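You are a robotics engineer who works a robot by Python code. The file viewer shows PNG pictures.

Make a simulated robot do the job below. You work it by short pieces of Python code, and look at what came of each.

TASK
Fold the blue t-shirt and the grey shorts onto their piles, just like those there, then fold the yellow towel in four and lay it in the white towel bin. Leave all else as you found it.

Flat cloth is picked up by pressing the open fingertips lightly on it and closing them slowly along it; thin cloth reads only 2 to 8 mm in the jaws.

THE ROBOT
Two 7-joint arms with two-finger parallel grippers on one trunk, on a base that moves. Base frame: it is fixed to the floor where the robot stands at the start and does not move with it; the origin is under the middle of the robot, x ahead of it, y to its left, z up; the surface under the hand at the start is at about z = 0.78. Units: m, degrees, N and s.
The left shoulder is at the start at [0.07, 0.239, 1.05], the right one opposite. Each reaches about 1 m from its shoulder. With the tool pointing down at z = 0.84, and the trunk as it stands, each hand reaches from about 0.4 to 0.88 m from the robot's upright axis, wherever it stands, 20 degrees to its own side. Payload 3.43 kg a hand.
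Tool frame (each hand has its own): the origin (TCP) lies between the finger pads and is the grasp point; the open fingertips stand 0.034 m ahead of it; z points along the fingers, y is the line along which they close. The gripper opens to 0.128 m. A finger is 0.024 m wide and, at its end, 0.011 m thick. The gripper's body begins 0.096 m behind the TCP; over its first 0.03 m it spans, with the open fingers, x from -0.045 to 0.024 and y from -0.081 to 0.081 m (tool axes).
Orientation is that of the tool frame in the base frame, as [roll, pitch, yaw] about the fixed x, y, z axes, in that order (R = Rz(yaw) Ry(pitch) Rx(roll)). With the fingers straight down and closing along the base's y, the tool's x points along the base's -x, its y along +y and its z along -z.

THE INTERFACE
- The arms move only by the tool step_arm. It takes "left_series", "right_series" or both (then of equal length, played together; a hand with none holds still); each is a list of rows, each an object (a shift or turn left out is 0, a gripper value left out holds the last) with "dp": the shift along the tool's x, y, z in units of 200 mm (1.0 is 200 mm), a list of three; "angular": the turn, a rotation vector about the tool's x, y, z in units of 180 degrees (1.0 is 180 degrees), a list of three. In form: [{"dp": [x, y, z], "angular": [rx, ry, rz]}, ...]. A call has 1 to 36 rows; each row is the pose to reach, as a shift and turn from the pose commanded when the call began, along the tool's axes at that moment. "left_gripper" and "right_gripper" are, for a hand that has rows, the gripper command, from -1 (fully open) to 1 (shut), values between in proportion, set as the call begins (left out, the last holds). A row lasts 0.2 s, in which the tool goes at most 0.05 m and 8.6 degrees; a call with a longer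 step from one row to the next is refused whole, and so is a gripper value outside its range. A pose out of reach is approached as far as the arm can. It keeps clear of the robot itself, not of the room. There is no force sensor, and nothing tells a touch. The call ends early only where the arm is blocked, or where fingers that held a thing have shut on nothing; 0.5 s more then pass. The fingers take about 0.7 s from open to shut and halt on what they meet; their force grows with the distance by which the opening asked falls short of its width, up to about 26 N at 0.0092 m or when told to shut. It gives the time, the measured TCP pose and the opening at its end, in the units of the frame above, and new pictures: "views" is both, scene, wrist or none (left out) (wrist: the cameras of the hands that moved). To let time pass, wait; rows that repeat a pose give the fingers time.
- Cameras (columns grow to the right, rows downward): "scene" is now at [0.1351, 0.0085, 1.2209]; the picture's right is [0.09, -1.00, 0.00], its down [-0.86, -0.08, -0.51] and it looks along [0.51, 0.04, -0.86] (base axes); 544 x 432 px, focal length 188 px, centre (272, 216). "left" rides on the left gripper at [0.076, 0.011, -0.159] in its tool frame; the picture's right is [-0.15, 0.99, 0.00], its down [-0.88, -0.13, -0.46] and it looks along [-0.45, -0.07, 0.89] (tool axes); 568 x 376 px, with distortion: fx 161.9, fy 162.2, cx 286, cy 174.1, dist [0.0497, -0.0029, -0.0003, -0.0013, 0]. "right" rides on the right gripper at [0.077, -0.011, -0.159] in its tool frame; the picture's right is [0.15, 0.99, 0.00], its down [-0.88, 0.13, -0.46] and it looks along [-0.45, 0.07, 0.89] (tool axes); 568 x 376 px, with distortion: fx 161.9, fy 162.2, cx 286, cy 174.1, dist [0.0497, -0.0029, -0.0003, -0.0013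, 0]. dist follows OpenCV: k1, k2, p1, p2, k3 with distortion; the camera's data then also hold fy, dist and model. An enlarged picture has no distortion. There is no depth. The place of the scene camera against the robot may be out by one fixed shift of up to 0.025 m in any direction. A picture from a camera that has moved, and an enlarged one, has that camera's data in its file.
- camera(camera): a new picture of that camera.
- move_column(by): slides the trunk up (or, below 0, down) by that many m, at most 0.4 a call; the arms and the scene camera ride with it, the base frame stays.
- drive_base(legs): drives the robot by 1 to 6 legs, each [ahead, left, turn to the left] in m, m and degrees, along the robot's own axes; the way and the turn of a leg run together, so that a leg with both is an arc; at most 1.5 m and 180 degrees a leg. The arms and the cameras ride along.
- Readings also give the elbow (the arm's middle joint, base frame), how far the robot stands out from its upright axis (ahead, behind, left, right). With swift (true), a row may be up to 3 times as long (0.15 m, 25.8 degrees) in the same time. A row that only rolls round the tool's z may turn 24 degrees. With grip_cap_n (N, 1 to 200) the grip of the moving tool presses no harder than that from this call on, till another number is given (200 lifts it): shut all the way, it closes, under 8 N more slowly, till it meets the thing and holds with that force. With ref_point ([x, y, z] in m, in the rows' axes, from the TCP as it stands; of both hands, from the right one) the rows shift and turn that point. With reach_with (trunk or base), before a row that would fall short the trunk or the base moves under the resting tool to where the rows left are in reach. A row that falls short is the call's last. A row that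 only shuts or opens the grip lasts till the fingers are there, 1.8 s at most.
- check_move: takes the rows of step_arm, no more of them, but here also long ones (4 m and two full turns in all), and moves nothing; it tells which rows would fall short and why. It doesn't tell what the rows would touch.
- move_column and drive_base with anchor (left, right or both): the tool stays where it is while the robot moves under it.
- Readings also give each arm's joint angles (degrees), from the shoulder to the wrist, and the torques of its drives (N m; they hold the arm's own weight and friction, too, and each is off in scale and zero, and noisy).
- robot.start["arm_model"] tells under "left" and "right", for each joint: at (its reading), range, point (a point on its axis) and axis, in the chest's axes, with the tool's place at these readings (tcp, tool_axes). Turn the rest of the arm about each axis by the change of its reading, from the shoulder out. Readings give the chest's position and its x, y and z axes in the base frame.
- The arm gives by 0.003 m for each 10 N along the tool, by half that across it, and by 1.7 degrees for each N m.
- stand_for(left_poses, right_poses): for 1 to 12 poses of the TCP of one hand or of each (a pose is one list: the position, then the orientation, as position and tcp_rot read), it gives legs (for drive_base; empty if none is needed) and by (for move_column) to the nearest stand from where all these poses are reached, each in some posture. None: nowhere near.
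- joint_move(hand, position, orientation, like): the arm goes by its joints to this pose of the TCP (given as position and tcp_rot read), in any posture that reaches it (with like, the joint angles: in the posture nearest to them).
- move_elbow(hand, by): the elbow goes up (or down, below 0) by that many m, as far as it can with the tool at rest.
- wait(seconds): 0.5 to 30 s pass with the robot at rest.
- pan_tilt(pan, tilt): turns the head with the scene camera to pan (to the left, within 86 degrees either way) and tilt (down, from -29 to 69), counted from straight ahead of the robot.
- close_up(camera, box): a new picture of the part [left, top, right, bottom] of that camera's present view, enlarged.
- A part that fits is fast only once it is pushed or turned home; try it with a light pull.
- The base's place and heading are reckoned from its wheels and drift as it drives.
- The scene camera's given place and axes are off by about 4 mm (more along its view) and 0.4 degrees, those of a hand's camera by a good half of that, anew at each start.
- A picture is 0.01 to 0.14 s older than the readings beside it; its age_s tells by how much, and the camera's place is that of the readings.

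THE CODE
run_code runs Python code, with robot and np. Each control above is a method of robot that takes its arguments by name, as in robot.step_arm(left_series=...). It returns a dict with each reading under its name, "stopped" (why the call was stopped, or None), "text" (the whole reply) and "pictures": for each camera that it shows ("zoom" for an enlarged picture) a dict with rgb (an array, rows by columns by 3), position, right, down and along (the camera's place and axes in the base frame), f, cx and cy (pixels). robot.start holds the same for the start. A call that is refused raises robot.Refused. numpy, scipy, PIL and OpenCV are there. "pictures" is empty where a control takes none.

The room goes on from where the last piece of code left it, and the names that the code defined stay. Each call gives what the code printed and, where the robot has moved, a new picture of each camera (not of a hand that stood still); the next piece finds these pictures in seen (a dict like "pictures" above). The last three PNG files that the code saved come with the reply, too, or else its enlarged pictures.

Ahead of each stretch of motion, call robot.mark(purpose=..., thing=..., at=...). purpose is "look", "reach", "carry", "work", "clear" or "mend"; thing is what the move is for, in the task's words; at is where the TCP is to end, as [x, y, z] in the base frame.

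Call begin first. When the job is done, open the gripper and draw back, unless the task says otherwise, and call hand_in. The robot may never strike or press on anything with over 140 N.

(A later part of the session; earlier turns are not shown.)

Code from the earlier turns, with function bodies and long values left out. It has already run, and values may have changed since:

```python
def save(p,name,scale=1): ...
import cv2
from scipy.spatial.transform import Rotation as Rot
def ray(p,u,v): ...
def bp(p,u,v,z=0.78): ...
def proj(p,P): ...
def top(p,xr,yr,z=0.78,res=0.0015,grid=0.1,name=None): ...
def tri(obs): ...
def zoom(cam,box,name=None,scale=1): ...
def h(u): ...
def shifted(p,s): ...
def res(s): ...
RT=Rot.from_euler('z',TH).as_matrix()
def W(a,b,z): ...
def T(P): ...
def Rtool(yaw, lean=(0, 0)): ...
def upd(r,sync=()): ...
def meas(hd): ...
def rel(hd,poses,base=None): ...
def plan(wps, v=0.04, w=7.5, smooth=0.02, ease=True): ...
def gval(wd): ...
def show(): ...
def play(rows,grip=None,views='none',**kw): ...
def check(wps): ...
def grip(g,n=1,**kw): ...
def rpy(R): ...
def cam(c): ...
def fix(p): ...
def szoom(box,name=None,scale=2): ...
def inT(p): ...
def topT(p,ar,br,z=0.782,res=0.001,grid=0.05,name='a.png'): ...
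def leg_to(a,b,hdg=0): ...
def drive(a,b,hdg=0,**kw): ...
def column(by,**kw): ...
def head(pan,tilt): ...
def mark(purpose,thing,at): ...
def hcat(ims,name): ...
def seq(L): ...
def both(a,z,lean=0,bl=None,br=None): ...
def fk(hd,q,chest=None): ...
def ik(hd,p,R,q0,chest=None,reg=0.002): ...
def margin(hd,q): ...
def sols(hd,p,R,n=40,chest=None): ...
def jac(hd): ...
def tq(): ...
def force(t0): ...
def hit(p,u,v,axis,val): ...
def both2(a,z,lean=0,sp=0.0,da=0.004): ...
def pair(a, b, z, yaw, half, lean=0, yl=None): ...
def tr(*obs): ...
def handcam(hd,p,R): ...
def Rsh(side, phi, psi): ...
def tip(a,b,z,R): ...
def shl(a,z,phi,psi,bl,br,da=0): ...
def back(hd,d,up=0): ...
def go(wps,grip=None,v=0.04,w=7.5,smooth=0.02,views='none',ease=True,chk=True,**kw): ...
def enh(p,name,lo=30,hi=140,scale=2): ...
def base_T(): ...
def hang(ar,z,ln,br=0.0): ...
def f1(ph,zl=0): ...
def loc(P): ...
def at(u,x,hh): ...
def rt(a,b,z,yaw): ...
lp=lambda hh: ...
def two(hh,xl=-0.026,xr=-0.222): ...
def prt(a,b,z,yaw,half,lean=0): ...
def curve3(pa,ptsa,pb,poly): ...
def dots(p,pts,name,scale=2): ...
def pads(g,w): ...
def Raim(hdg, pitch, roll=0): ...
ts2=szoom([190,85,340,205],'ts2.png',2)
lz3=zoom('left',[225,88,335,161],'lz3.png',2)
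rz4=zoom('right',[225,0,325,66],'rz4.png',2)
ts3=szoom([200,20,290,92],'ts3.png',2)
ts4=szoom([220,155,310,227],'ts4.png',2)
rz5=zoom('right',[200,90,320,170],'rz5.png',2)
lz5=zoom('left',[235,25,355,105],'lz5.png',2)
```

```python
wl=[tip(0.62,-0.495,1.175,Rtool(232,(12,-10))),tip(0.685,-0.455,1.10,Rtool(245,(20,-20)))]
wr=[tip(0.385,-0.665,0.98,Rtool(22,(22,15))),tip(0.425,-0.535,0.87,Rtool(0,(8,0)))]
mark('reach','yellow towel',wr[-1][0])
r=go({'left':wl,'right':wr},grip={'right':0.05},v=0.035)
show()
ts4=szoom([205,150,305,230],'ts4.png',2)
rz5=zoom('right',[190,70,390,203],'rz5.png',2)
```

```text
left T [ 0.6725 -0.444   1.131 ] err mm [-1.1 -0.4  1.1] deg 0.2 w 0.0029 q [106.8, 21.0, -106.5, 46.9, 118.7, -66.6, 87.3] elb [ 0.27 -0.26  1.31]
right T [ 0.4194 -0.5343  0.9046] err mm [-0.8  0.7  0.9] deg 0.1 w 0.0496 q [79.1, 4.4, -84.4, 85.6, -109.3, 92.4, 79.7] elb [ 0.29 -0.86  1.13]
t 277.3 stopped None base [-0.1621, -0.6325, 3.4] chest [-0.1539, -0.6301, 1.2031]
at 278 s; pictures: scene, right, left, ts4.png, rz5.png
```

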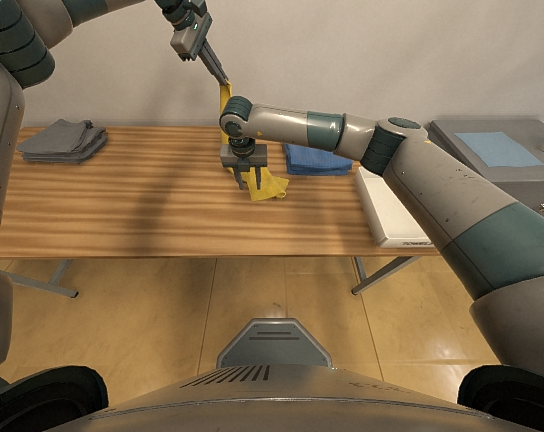

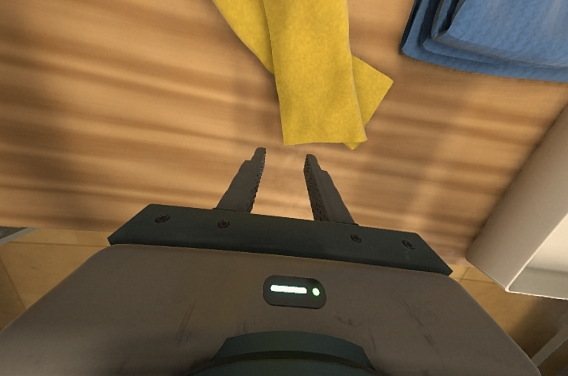

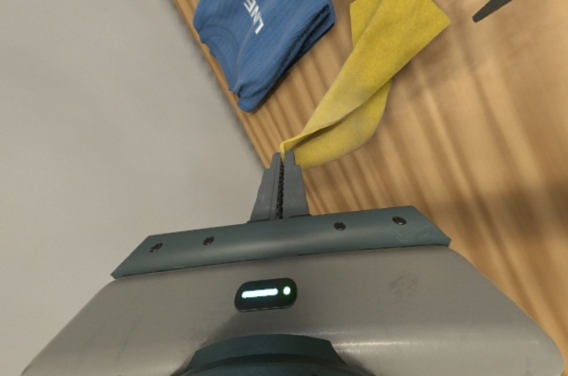

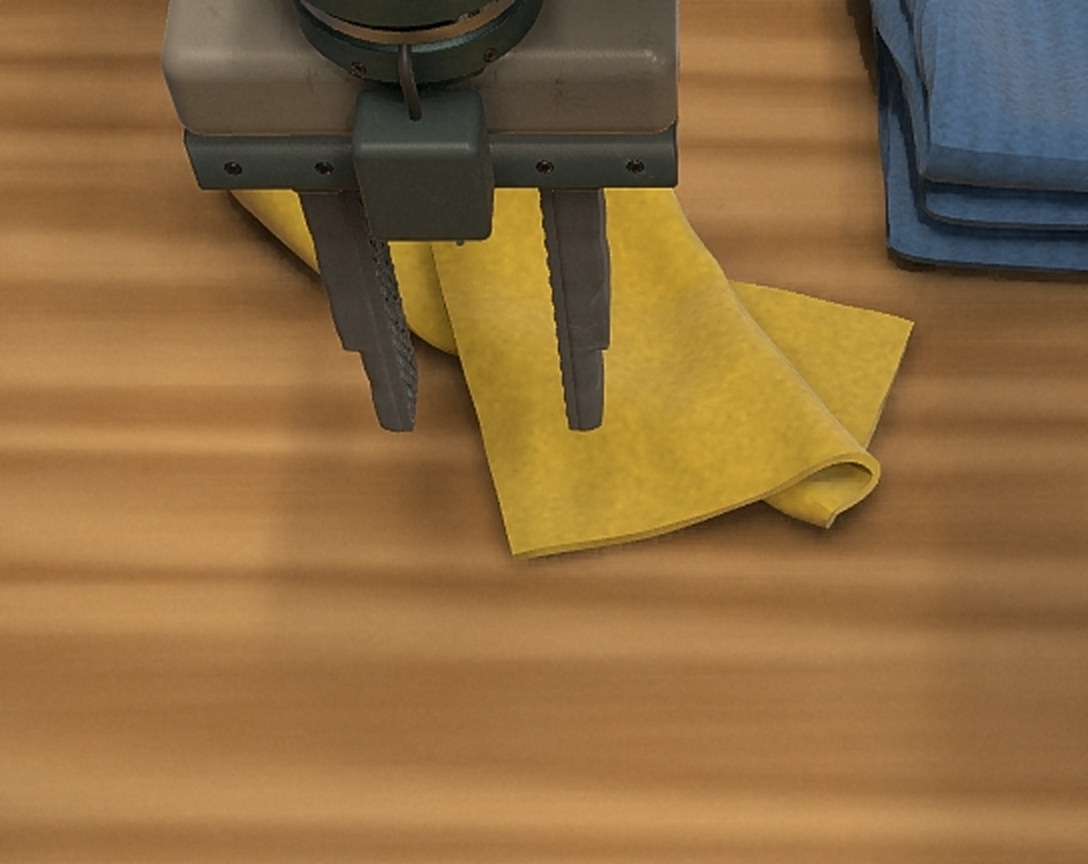

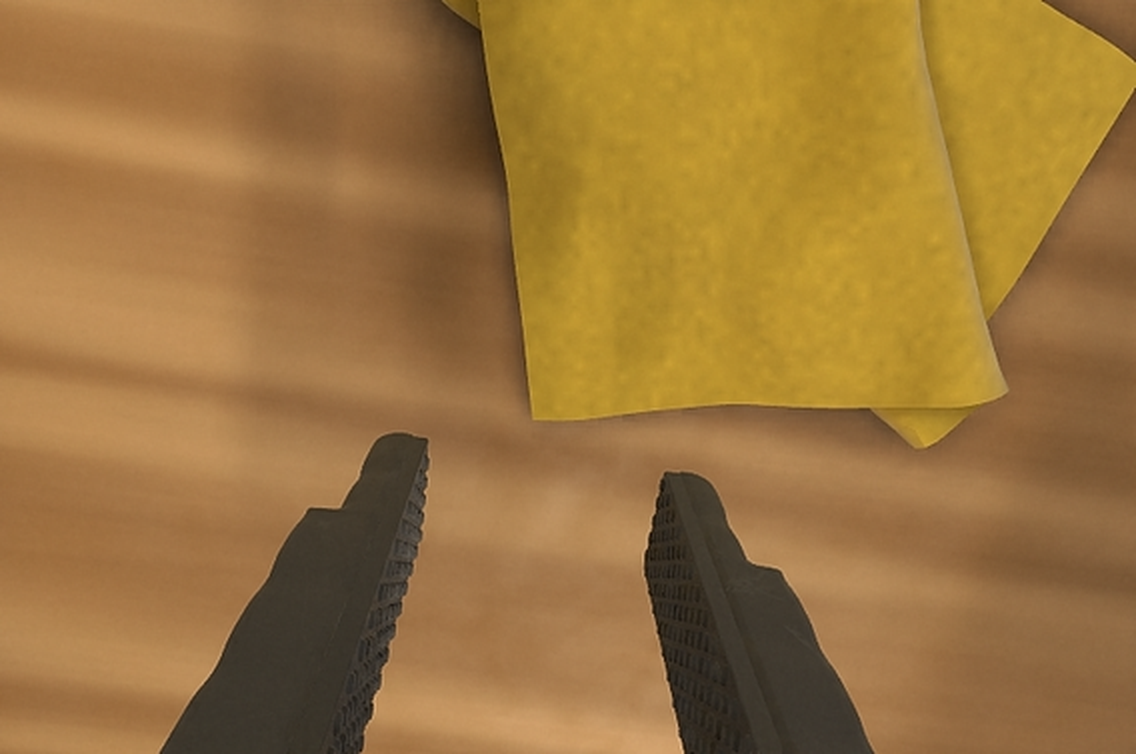

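```python
print('K4',tr((ts4,513,555),(rz5,533,419)))
for u,v in [(533,419),(520,290),(506,170),(487,60),(650,411),(760,404),(870,408)]: print(hit(rz5,h(u),h(v),2,0.785).round(3))
E=curve3(ts4,[(500,500),(483,430),(460,355)],rz5,[(533,419),(520,290),(506,170),(487,60),(479,0)])
a=topT(rz5,(0.38,0.58),(-0.72,-0.46),z=0.785,res=0.0004,grid=0.02,name='a.png')
```

```text
K4 (array([ 0.428, -0.532,  0.788]), 0.5)
[ 0.427 -0.532  0.785]
[ 0.464 -0.523  0.785]
[ 0.496 -0.515  0.785]
[ 0.523 -0.506  0.785]
[ 0.435 -0.568  0.785]
[ 0.442 -0.601  0.785]
[ 0.445 -0.635  0.785]
(500, 500) [ 0.46  -0.524  0.782] [522. 306.] 0.1
(483, 430) [ 0.491 -0.516  0.787] [508. 188.] 0.1
(460, 355) [ 0.526 -0.505  0.792] [484.  40.] 0.1
at 278 s; pictures: a.png
```

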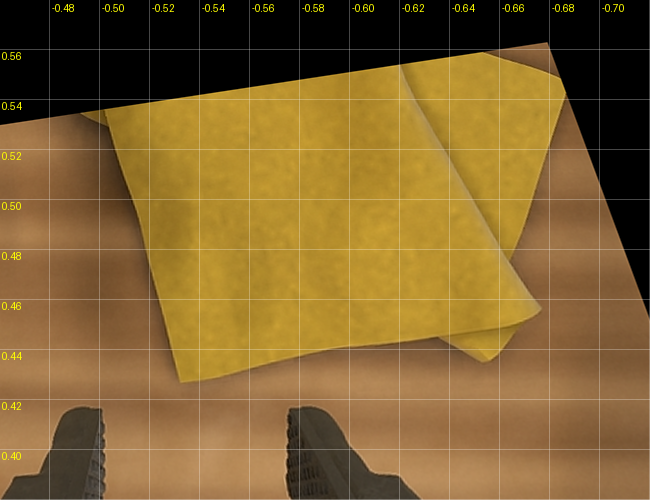

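```python
RR=Rtool(14); gr=tip(0.4474,-0.5517,0.780,RR)
mark('reach','yellow towel',gr[0])
r=go({'right':[tip(0.4474,-0.5517,0.805,RR),gr]},grip={'right':0.045},v=[0.035,0.018],smooth=0.008)
show()
r=grip({'right':0},grip_cap_n=7.5)
show()
rz5=zoom('right',[216,100,356,193],'rz5.png',2)
```

```text
left T [ 0.672  -0.4439  1.1318] err mm [-1.6 -0.3  1.9] deg 0.2 w 0.0029 q [106.8, 21.0, -106.5, 46.8, 118.7, -66.6, 87.3] elb [ 0.27 -0.26  1.31]
right T [ 0.4471 -0.5511  0.8176] err mm [-0.3  0.6  3.6] deg 0.1 w 0.0447 q [74.0, 2.9, -87.1, 70.1, -106.0, 86.2, 53.2] elb [ 0.28 -0.85  1.09]
t 279.9 stopped None base [-0.1621, -0.6325, 3.4] chest [-0.1545, -0.6302, 1.2032]
left T [ 0.6723 -0.444   1.1313] err mm [-1.3 -0.4  1.4] deg 0.2 w 0.0029 q [106.8, 21.0, -106.5, 46.7, 118.7, -66.6, 87.2] elb [ 0.27 -0.26  1.31]
right T [ 0.4473 -0.5518  0.8175] err mm [-0.1 -0.1  3.5] deg 0.5 w 0.0066 q [74.0, 3.1, -87.2, 70.6, -106.3, 86.0, 53.1] elb [ 0.28 -0.85  1.09]
t 283.1 stopped None base [-0.1621, -0.6325, 3.4] chest [-0.1544, -0.6302, 1.2031]
at 283 s; pictures: scene, right, rz5.png
```

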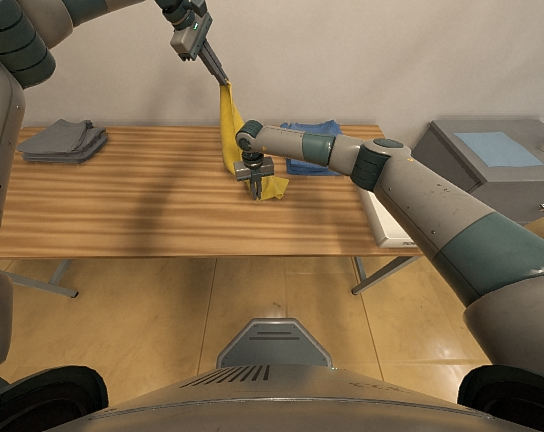

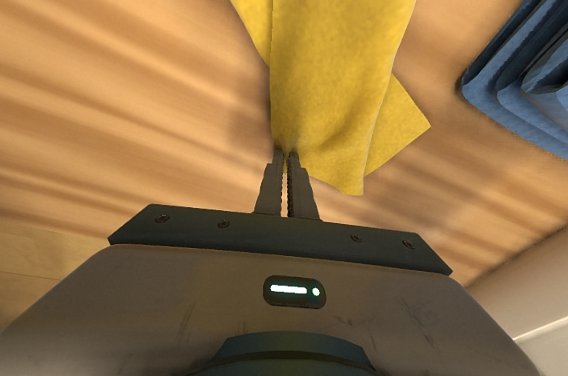

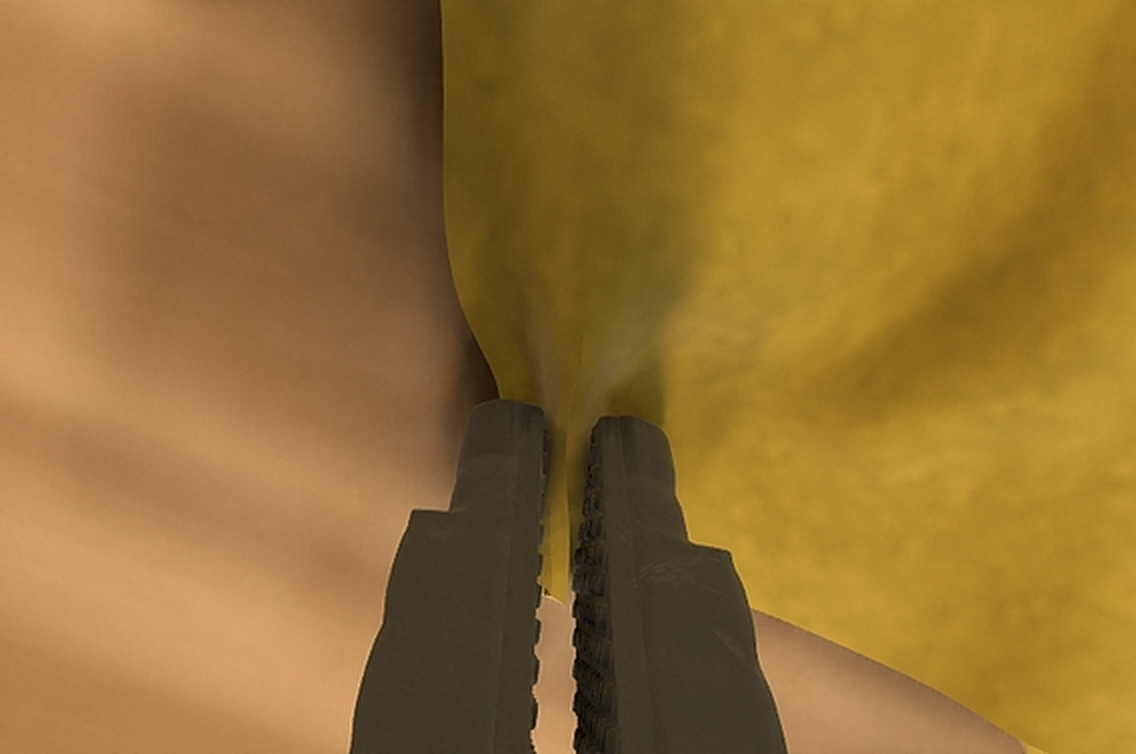

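```python
def RLf(f,inw=45): # left: corner hold, leaning inward in the towel's plane, then swung forward by f about the edge
    return RT@Rot.from_euler('y',-f,degrees=True).as_matrix()@RT.T@Rtool(270,(0,-inw))
def RRf(f): return Rtool(90,(f,0))
print((RT.T@RLf(30)).round(2))
wl=[tip(0.665,-0.445,1.115,Rtool(248,(17,-23))),tip(0.54,-0.39,1.145,Rtool(260,(8,-36))),tip(0.37,-0.345,1.15,RLf(0))]
wr=[tip(0.447,-0.555,0.83,Rtool(18)),tip(0.42,-0.66,1.0,Rtool(55,(3,0))),tip(0.37,-0.795,1.12,RRf(0))]
print(check({'left':wl+[tip(0.53,-0.335,0.96,RLf(10)),tip(0.35,-0.335,0.80,RLf(35))],'right':wr+[tip(0.53,-0.805,0.94,RRf(10)),tip(0.36,-0.805,0.80,RRf(35))]}))
mark('work','yellow towel',wr[-1][0])
r=go({'left':wl,'right':wr},grip={'left':0,'right':0},grip_cap_n=200,v=0.035)
show()
s3=cam('scene'); ts5=szoom([150,70,390,260],'ts5.png',2)
```

```text
[[-0.35 -0.87  0.35]
 [-0.71  0.   -0.71]
 [ 0.61 -0.5  -0.61]]
every row is in reach
left T [ 0.3691 -0.3207  1.1745] err mm [-0.9  0.2  0.5] deg 0.3 w 0.0029 q [116.6, 64.9, -104.6, 97.1, 140.6, -74.0, 119.0] elb [ 0.06 -0.01  1.29]
right T [ 0.3701 -0.7949  1.1546] err mm [0.1 0.1 0.6] deg 0.4 w 0.0058 q [108.7, 36.7, -86.6, 102.5, -71.9, 100.4, -22.3] elb [ 0.21 -1.09  1.32]
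t 286.7 stopped None base [-0.1621, -0.6325, 3.4] chest [-0.1551, -0.6302, 1.2026]
at 287 s; pictures: scene, right, left, ts5.png
```

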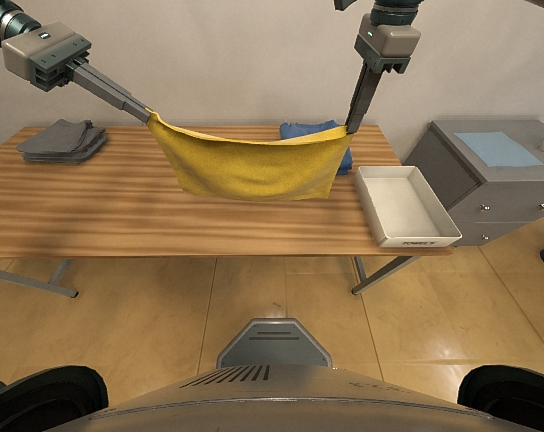

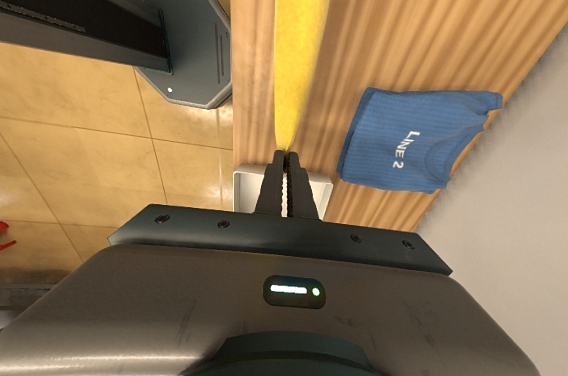

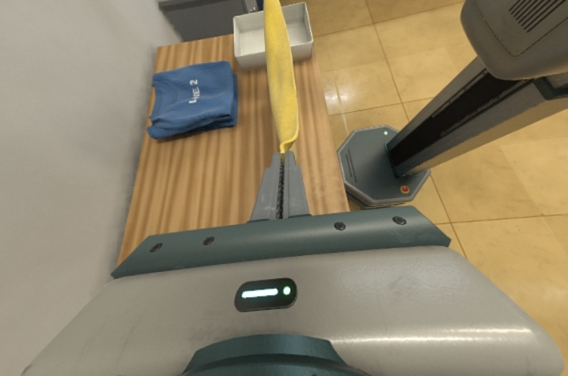

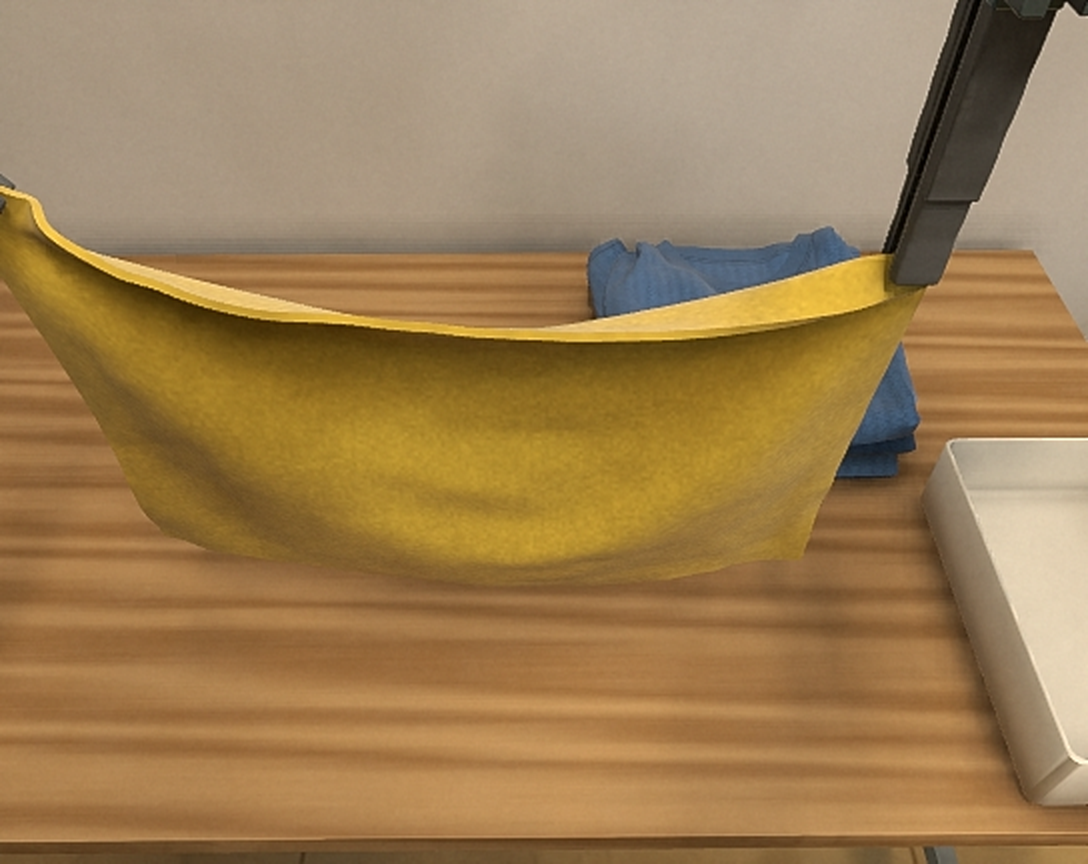

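```python
ts5=szoom([135,65,385,264],'ts5.png',2)
lz6=zoom('left',[190,0,380,170],'lz6.png',2)
rz6=zoom('right',[200,0,390,170],'rz6.png',2)
print(lz6['rgb'].shape)
```

```text
(377, 568, 3)
at 291 s; pictures: ts5.png, lz6.png, rz6.png
```

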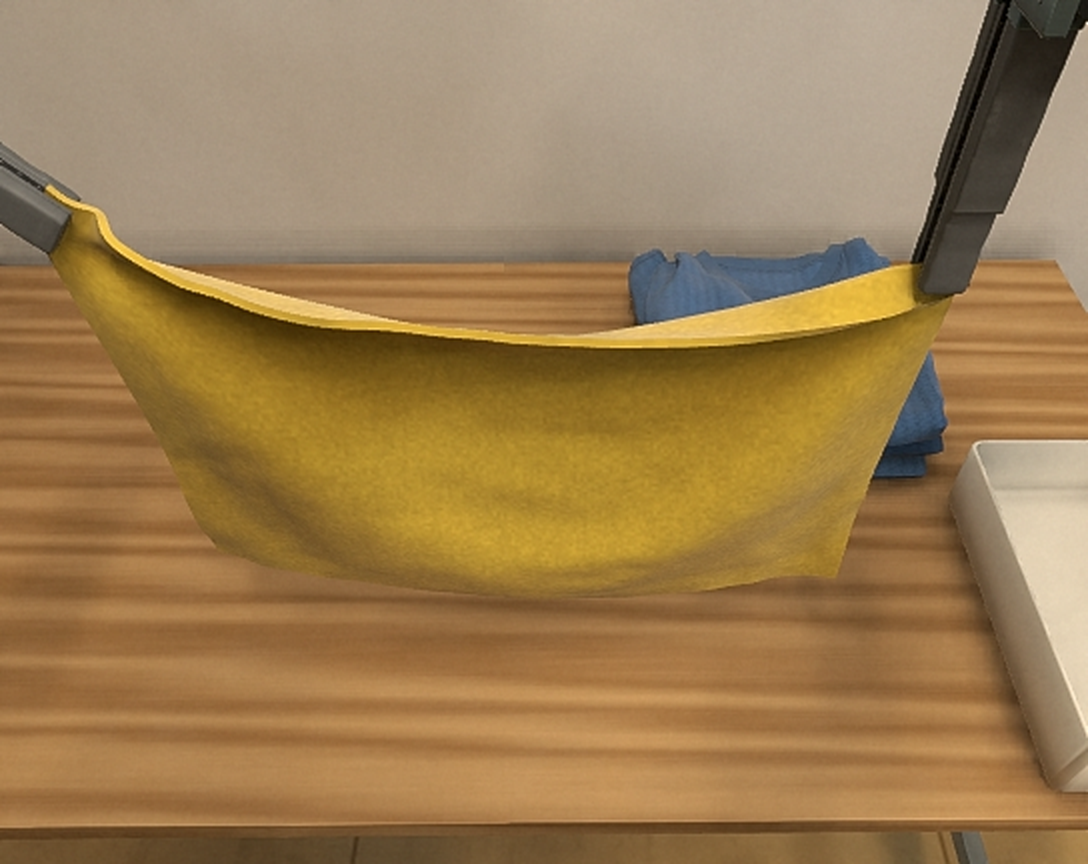

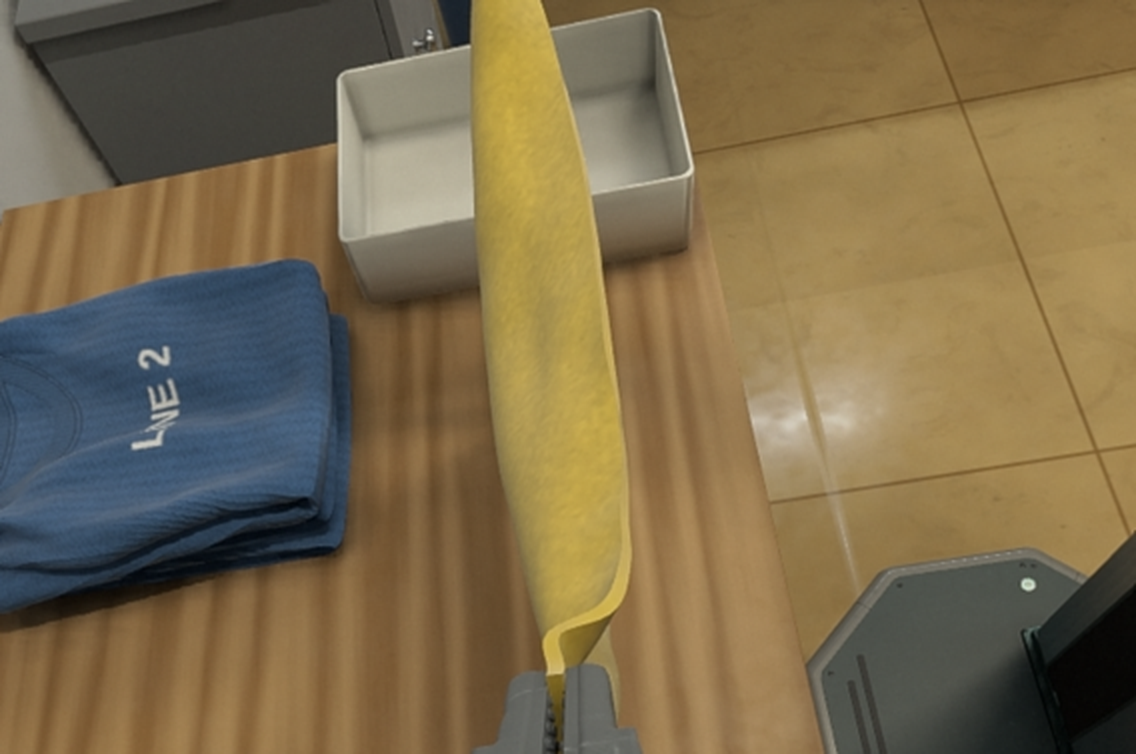

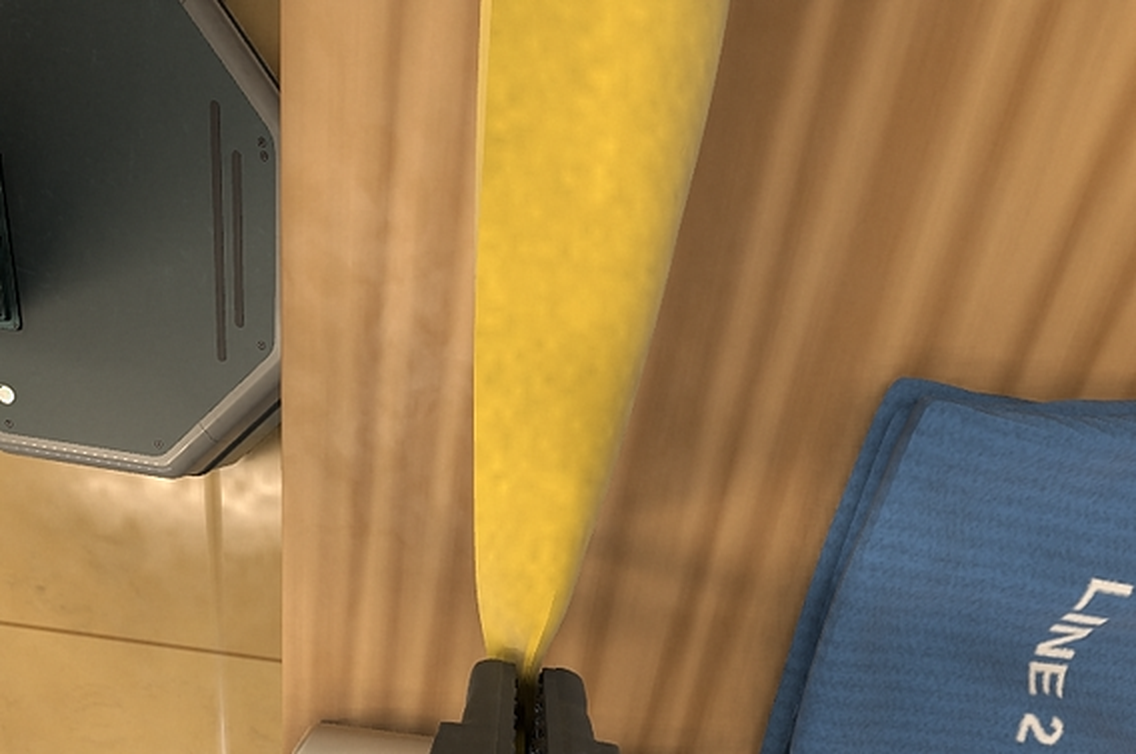

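```python
top_px=[(48,187),(75,203),(100,215),(110,243),(150,270),(220,298),(310,324),(400,330),(500,340),(600,345),(700,344),(800,333),(880,318),(925,300)]
E=np.array([hit(ts5,h(u),h(v),0,a_) for (u,v),a_ in zip(top_px,[0.37,0.37,0.365,0.357,0.355,0.353,0.352,0.352,0.352,0.352,0.352,0.354,0.358,0.365])])
print(E.round(3)); print('len',np.linalg.norm(np.diff(E,axis=0),axis=1).sum(),'chord',np.linalg.norm(E[0]-E[-1]))
for n,(u,v) in dict(K2=(215,546),K3=(836,576),mid=(560,598),lt=(52,255),rt=(950,297),rtip=(945,293),rtop=(918,264)).items():
    print(n,[hit(ts5,h(u),h(v),0,a_).round(3).tolist() for a_ in (0.35,0.37,0.39)])
```

```text
[[ 0.37  -0.34   1.174]
 [ 0.37  -0.349  1.166]
 [ 0.365 -0.362  1.163]
 [ 0.357 -0.365  1.153]
 [ 0.355 -0.38   1.14 ]
 [ 0.353 -0.411  1.125]
 [ 0.352 -0.455  1.111]
 [ 0.352 -0.503  1.107]
 [ 0.352 -0.557  1.101]
 [ 0.352 -0.613  1.098]
 [ 0.352 -0.668  1.098]
 [ 0.354 -0.723  1.104]
 [ 0.358 -0.766  1.11 ]
 [ 0.365 -0.791  1.117]]
len 0.4789225935847792 chord 0.45425523861373396
K2 [[0.35, -0.336, 0.935], [0.37, -0.323, 0.913], [0.39, -0.309, 0.891]]
K3 [[0.35, -0.791, 0.902], [0.37, -0.8, 0.878], [0.39, -0.809, 0.855]]
mid [[0.35, -0.582, 0.875], [0.37, -0.581, 0.851], [0.39, -0.58, 0.826]]
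lt [[0.35, -0.337, 1.15], [0.37, -0.323, 1.139], [0.39, -0.309, 1.128]]
rt [[0.35, -0.797, 1.128], [0.37, -0.806, 1.115], [0.39, -0.815, 1.103]]
rtip [[0.35, -0.793, 1.13], [0.37, -0.802, 1.118], [0.39, -0.812, 1.106]]
rtop [[0.35, -0.774, 1.146], [0.37, -0.782, 1.134], [0.39, -0.79, 1.123]]
at 291 s; pictures: none, as the robot has not moved
```

```python
bl,br=-0.339,-0.802
pts=[(0.315,1.098),(0.39,1.035),(0.515,0.91)]
wl=[tip(a_,bl,z_,RLf(0,50)) for a_,z_ in pts]; wr=[tip(a_,br,z_-0.025,RRf(0)) for a_,z_ in pts]
mark('work','yellow towel',wr[-1][0])
r=go({'left':wl,'right':wr},v=[0.02,0.028,0.028],smooth=0.012)
show()
ts6=szoom([165,130,365,289],'ts6.png',2)
a=topT(ts6,(0.25,0.62),(-0.90,-0.25),z=0.785,res=0.0006,name='a.png')
```

```text
left T [ 0.5153 -0.3125  0.9324] err mm [0.3 0.4 0.5] deg 0.1 w 0.0029 q [83.4, 47.3, -97.6, 60.6, 144.0, -71.1, 88.1] elb [ 0.18 -0.09  1.16]
right T [ 0.5146 -0.8018  0.9199] err mm [-0.4  0.2  0.9] deg 0.2 w 0.0058 q [89.0, 27.9, -95.3, 76.5, -89.6, 83.9, -41.7] elb [ 0.26 -1.03  1.19]
t 295.5 stopped None base [-0.1621, -0.6325, 3.4] chest [-0.1543, -0.6301, 1.2033]
at 295 s; pictures: scene, right, left, ts6.png, a.png
```

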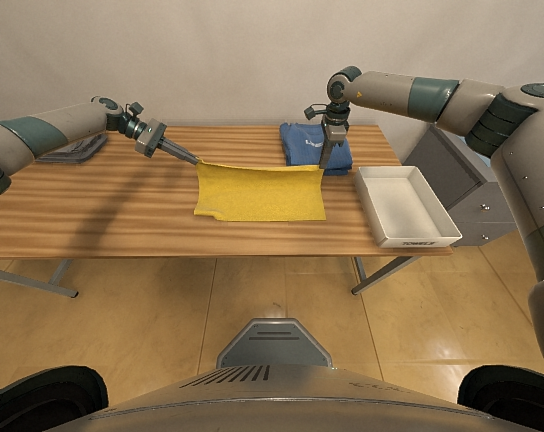

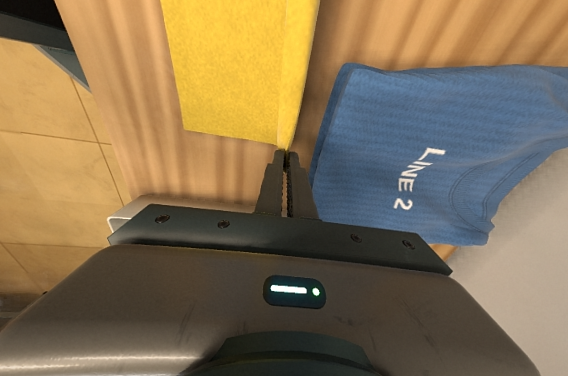

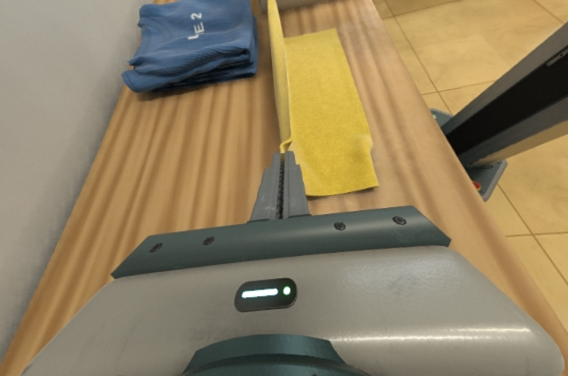

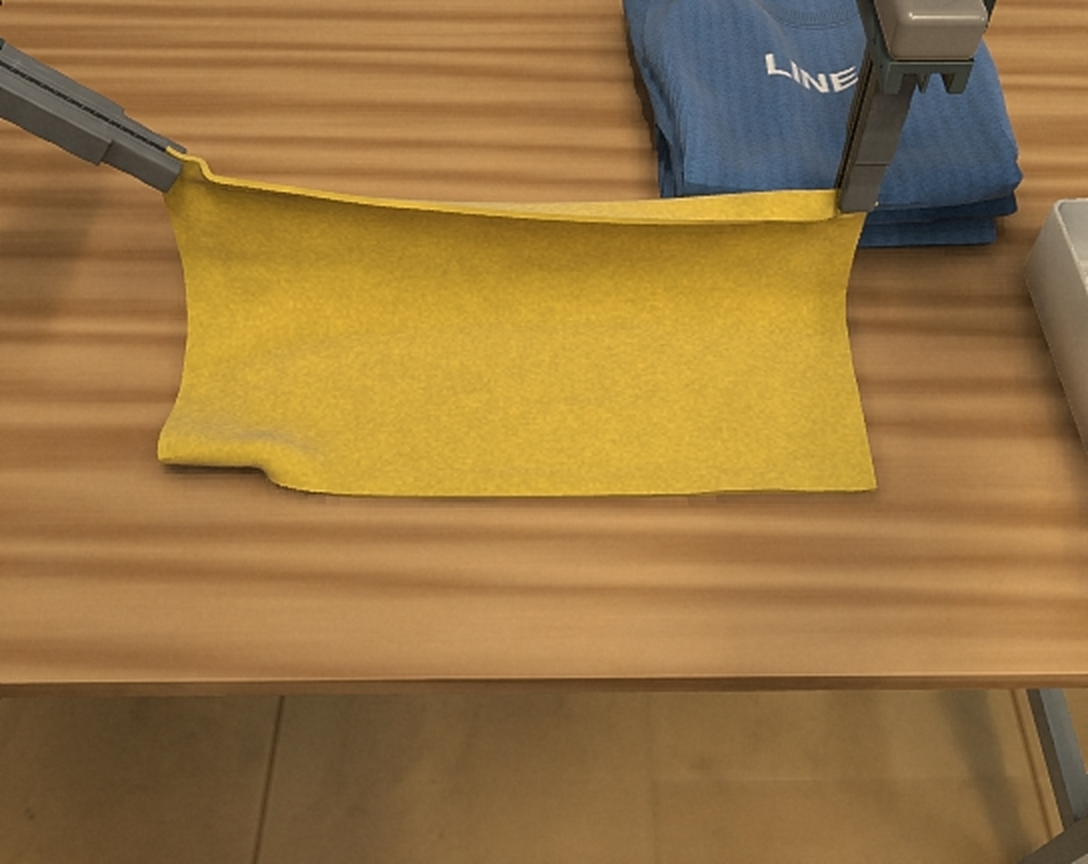

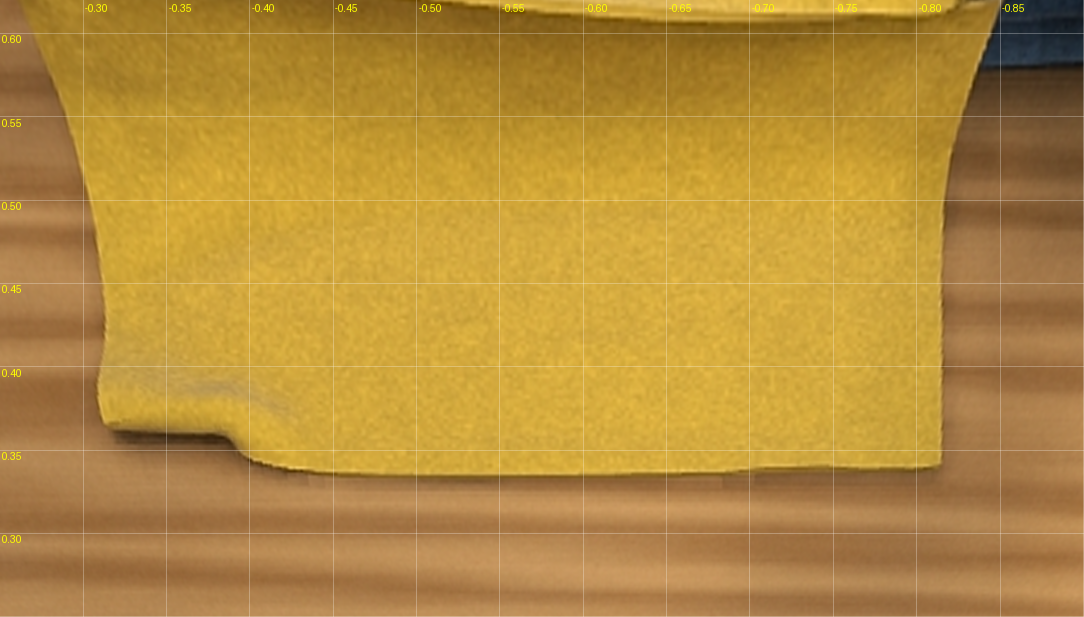

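```python
c1=szoom([180,185,250,240],'c1.png',2)
c2=zoom('left',[290,110,410,210],'c2.png',2)
```

```text
at 295 s; pictures: c1.png, c2.png
```

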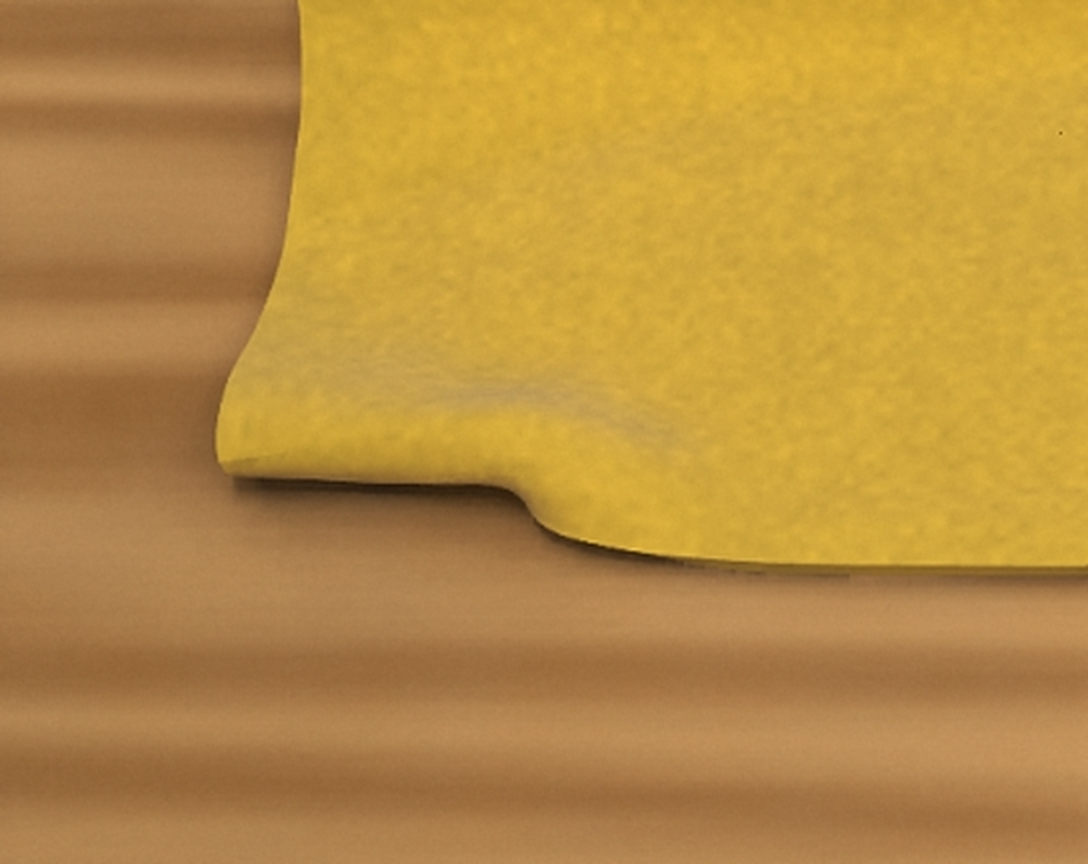

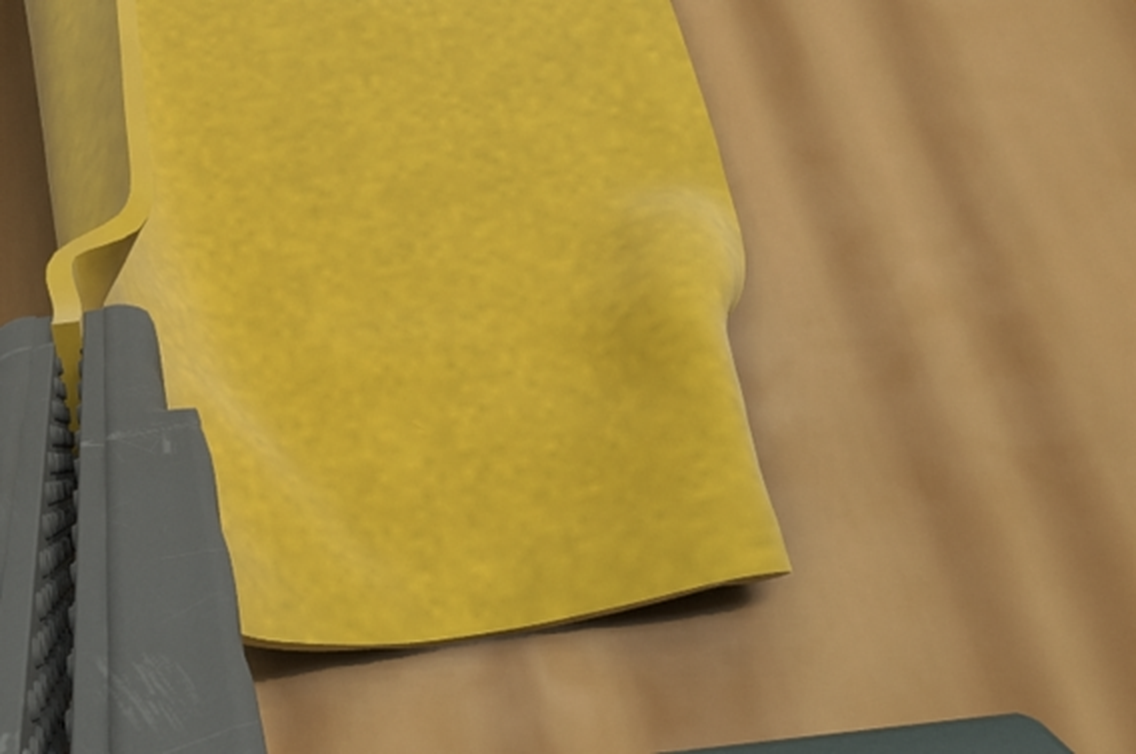

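```python
wl=[tip(0.61,-0.348,0.91,RLf(0,50))]; wr=[tip(0.53,-0.802,0.888,RRf(0))]
mark('work','yellow towel',wl[-1][0])
r=go({'left':wl,'right':wr},v=0.028)
show()
ts6=szoom([165,130,365,289],'ts6.png',2)
a=topT(ts6,(0.25,0.62),(-0.90,-0.25),z=0.785,res=0.0006,name='a.png')
```

```text
Traceback (most recent call last):
  File "code110", line 3, in <module>
    r=go({'left':wl,'right':wr},v=0.028)
  File "code49", line 8, in go
    if not c.startswith('every'): raise RuntimeError(c)
                                  ^^^^^^^^^^^^^^^^^^^^^
RuntimeError: left hand would fall short: row 4, 5 (row 4: the arm is stretched; short by 0.007 m and 0.0 degrees; no clear posture reaches the last pose from here; it does with the base 0.1 m ahead and 0.0 to the left; it does with the tool turned by [1.0, -19.0, 23.0] degrees about the base axes; with reach_with the robot looks for a place from which the rows are in reach)
at 295 s; pictures: scene
```

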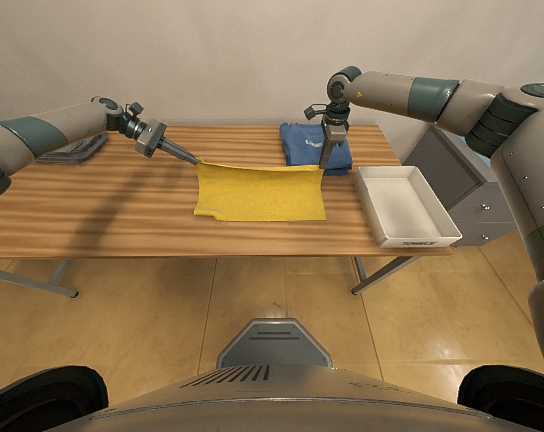

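```python
wl=[tip(0.61,-0.348,0.912,RLf(20,47))]; wr=[tip(0.53,-0.802,0.888,RRf(5))]
mark('work','yellow towel',wl[-1][0])
r=go({'left':wl,'right':wr},v=0.028)
show()
ts6=szoom([165,130,365,289],'ts6.png',2)
a=topT(ts6,(0.25,0.62),(-0.90,-0.25),z=0.785,res=0.0006,name='a.png')
```

```text
left T [ 0.6019 -0.3227  0.9347] err mm [-0.2  0.5  0.9] deg 0.3 w 0.0029 q [80.8, 41.4, -91.0, 51.7, 138.7, -61.9, 74.6] elb [ 0.21 -0.12  1.15]
right T [ 0.5263 -0.8015  0.9234] err mm [-0.7  0.5  1.5] deg 0.2 w 0.0058 q [89.4, 28.9, -95.6, 79.2, -93.6, 80.6, -39.3] elb [ 0.26 -1.04  1.2 ]
t 297.0 stopped None base [-0.1621, -0.6325, 3.4] chest [-0.1542, -0.6303, 1.2033]
at 297 s; pictures: scene, right, left, ts6.png, a.png
```

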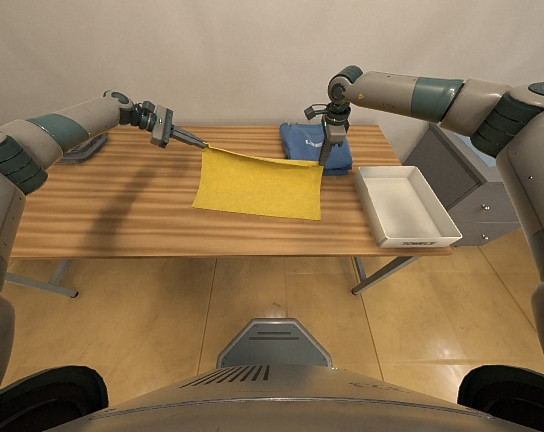

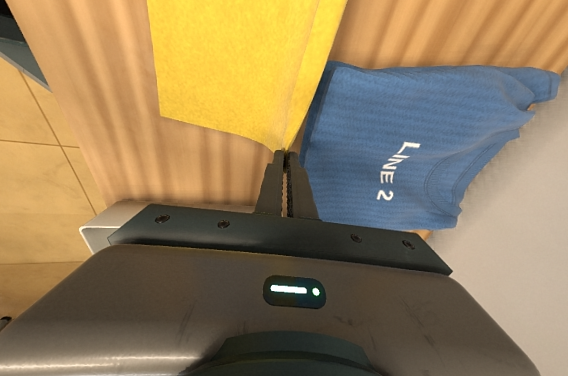

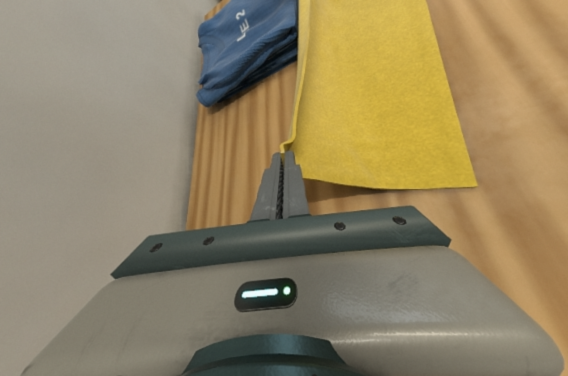

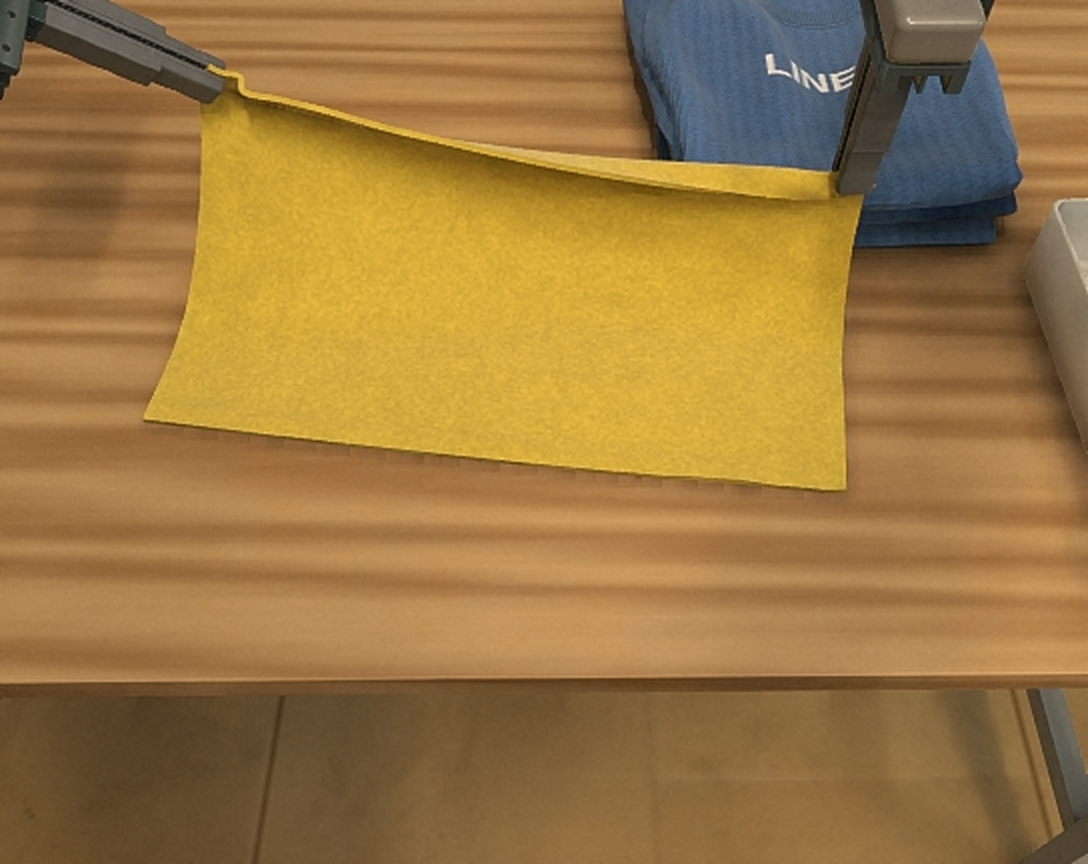

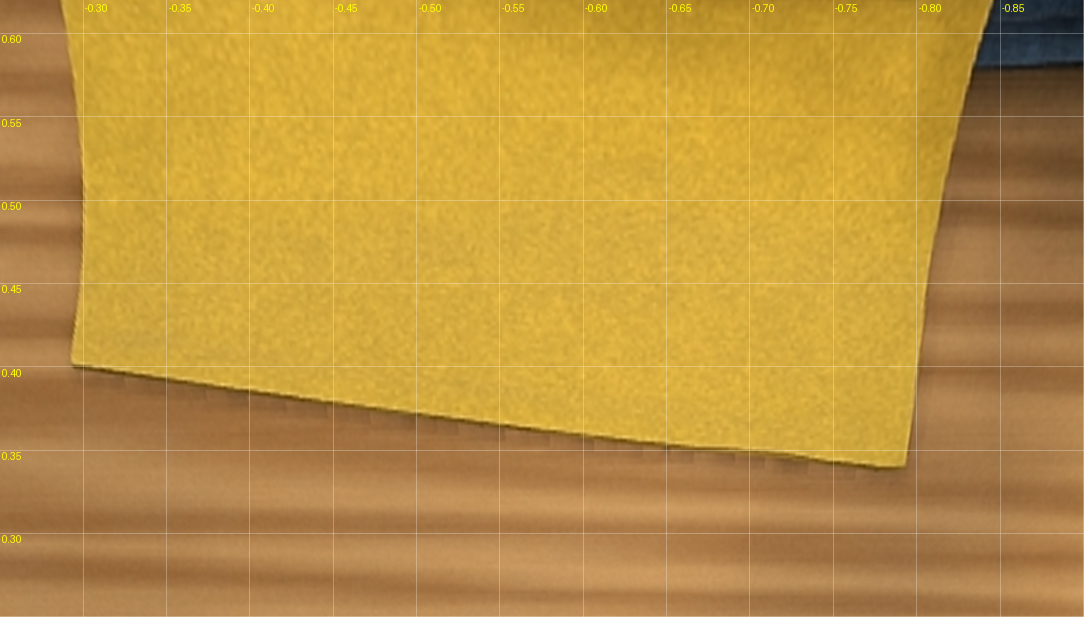

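```python
def ymask(rgb):
    hsv=cv2.cvtColor(rgb,cv2.COLOR_RGB2HSV); return ((hsv[...,0]>=20)&(hsv[...,0]<=32)&(hsv[...,1]>150)).astype(np.uint8)
def outline(p,z=0.785):
    m=ymask(p['rgb']); m=cv2.morphologyEx(m,cv2.MORPH_OPEN,np.ones((3,3),np.uint8))
    c=max(cv2.findContours(m,cv2.RETR_EXTERNAL,cv2.CHAIN_APPROX_NONE)[0],key=cv2.contourArea)[:,0]
    return np.array([hit(p,u,v,2,z) for u,v in c])[:,:2]
lz7=zoom('left',[390,110,540,220],'lz7.png',1); rz7=zoom('right',[100,60,250,160],'rz7.png',1)
for p,d in [(lz7,(-1,1)),(rz7,(-1,-1)),(ts6,(-1,1)),(ts6,(-1,-1))]:
    o=outline(p); print(d,o[np.argmax(o@np.array(d))].round(4))
```

```text
(-1, 1) [ 0.4029 -0.2947]
(-1, -1) [ 0.3338 -0.7935]
(-1, 1) [ 0.4039 -0.2951]
(-1, -1) [ 0.3395 -0.7905]
at 297 s; pictures: lz7.png, rz7.png
```

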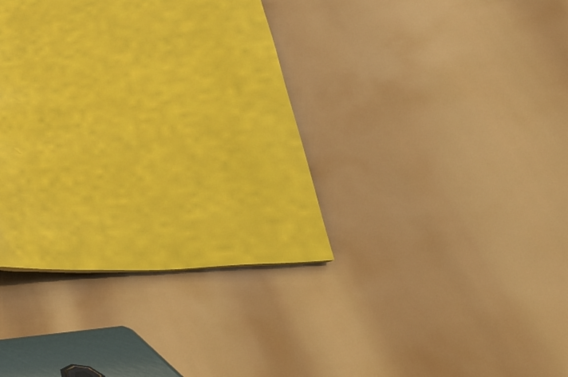

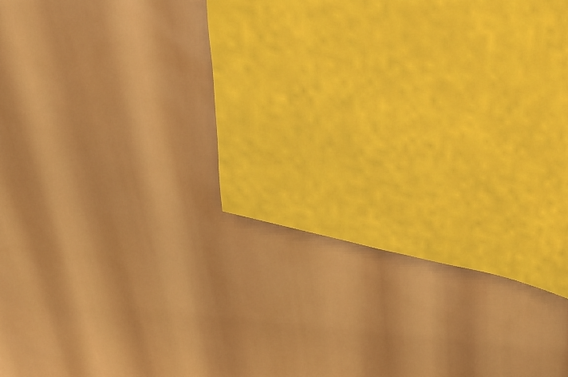

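```python
K3p=np.array([0.336,-0.793]); K2p=np.array([0.403,-0.294]); e_=(K2p-K3p)/np.linalg.norm(K2p-K3p); n_=np.array([e_[1],-e_[0]]); Lw=np.linalg.norm(K2p-K3p)
rot=np.degrees(np.arctan2(e_[1],e_[0]))-90; print(Lw,rot)
RZ=Rot.from_euler('z',rot,degrees=True).as_matrix()
def tp(u,n,z,R): P=K3p+e_*u+n_*n; return tip(P[0],P[1],z,RZ@R)
uL,uR=Lw-0.021,0.018
wl=[tp(uL,n,0.785+z,RLf(f,45)) for n,z,f in [(0.145,0.128,20),(0.08,0.105,22),(0.035,0.06,25),(0.013,0.023,25)]]
wr=[tp(uR,n,0.785+z,RRf(f)) for n,z,f in [(0.145,0.10,12),(0.095,0.082,22),(0.057,0.048,30),(0.038,0.02,33)]]
mark('work','yellow towel',wr[-1][0])
r=go({'left':wl,'right':wr},v=0.026,smooth=0.012)
show()
ts7=szoom([165,130,365,289],'ts7.png',2)
lz7=zoom('left',[170,20,420,186],'lz7.png',2); rz7=zoom('right',[190,20,440,186],'rz7.png',2)
```

```text
0.5034779041824974 -7.647284180212679
left T [ 0.4059 -0.291   0.831 ] err mm [-0.3  0.3  1.2] deg 0.2 w 0.0029 q [67.8, 65.0, -93.1, 89.6, 135.7, -43.2, 64.6] elb [ 0.07 -0.01  1.12]
right T [ 0.3578 -0.7772  0.834 ] err mm [0.  0.6 0.5] deg 0.3 w 0.0058 q [78.6, 36.2, -107.3, 127.1, -144.7, 85.4, 17.4] elb [ 0.22 -1.09  1.12]
t 300.6 stopped None base [-0.1621, -0.6325, 3.4] chest [-0.1557, -0.6301, 1.2035]
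at 301 s; pictures: scene, right, left, ts7.png, lz7.png, rz7.png
```

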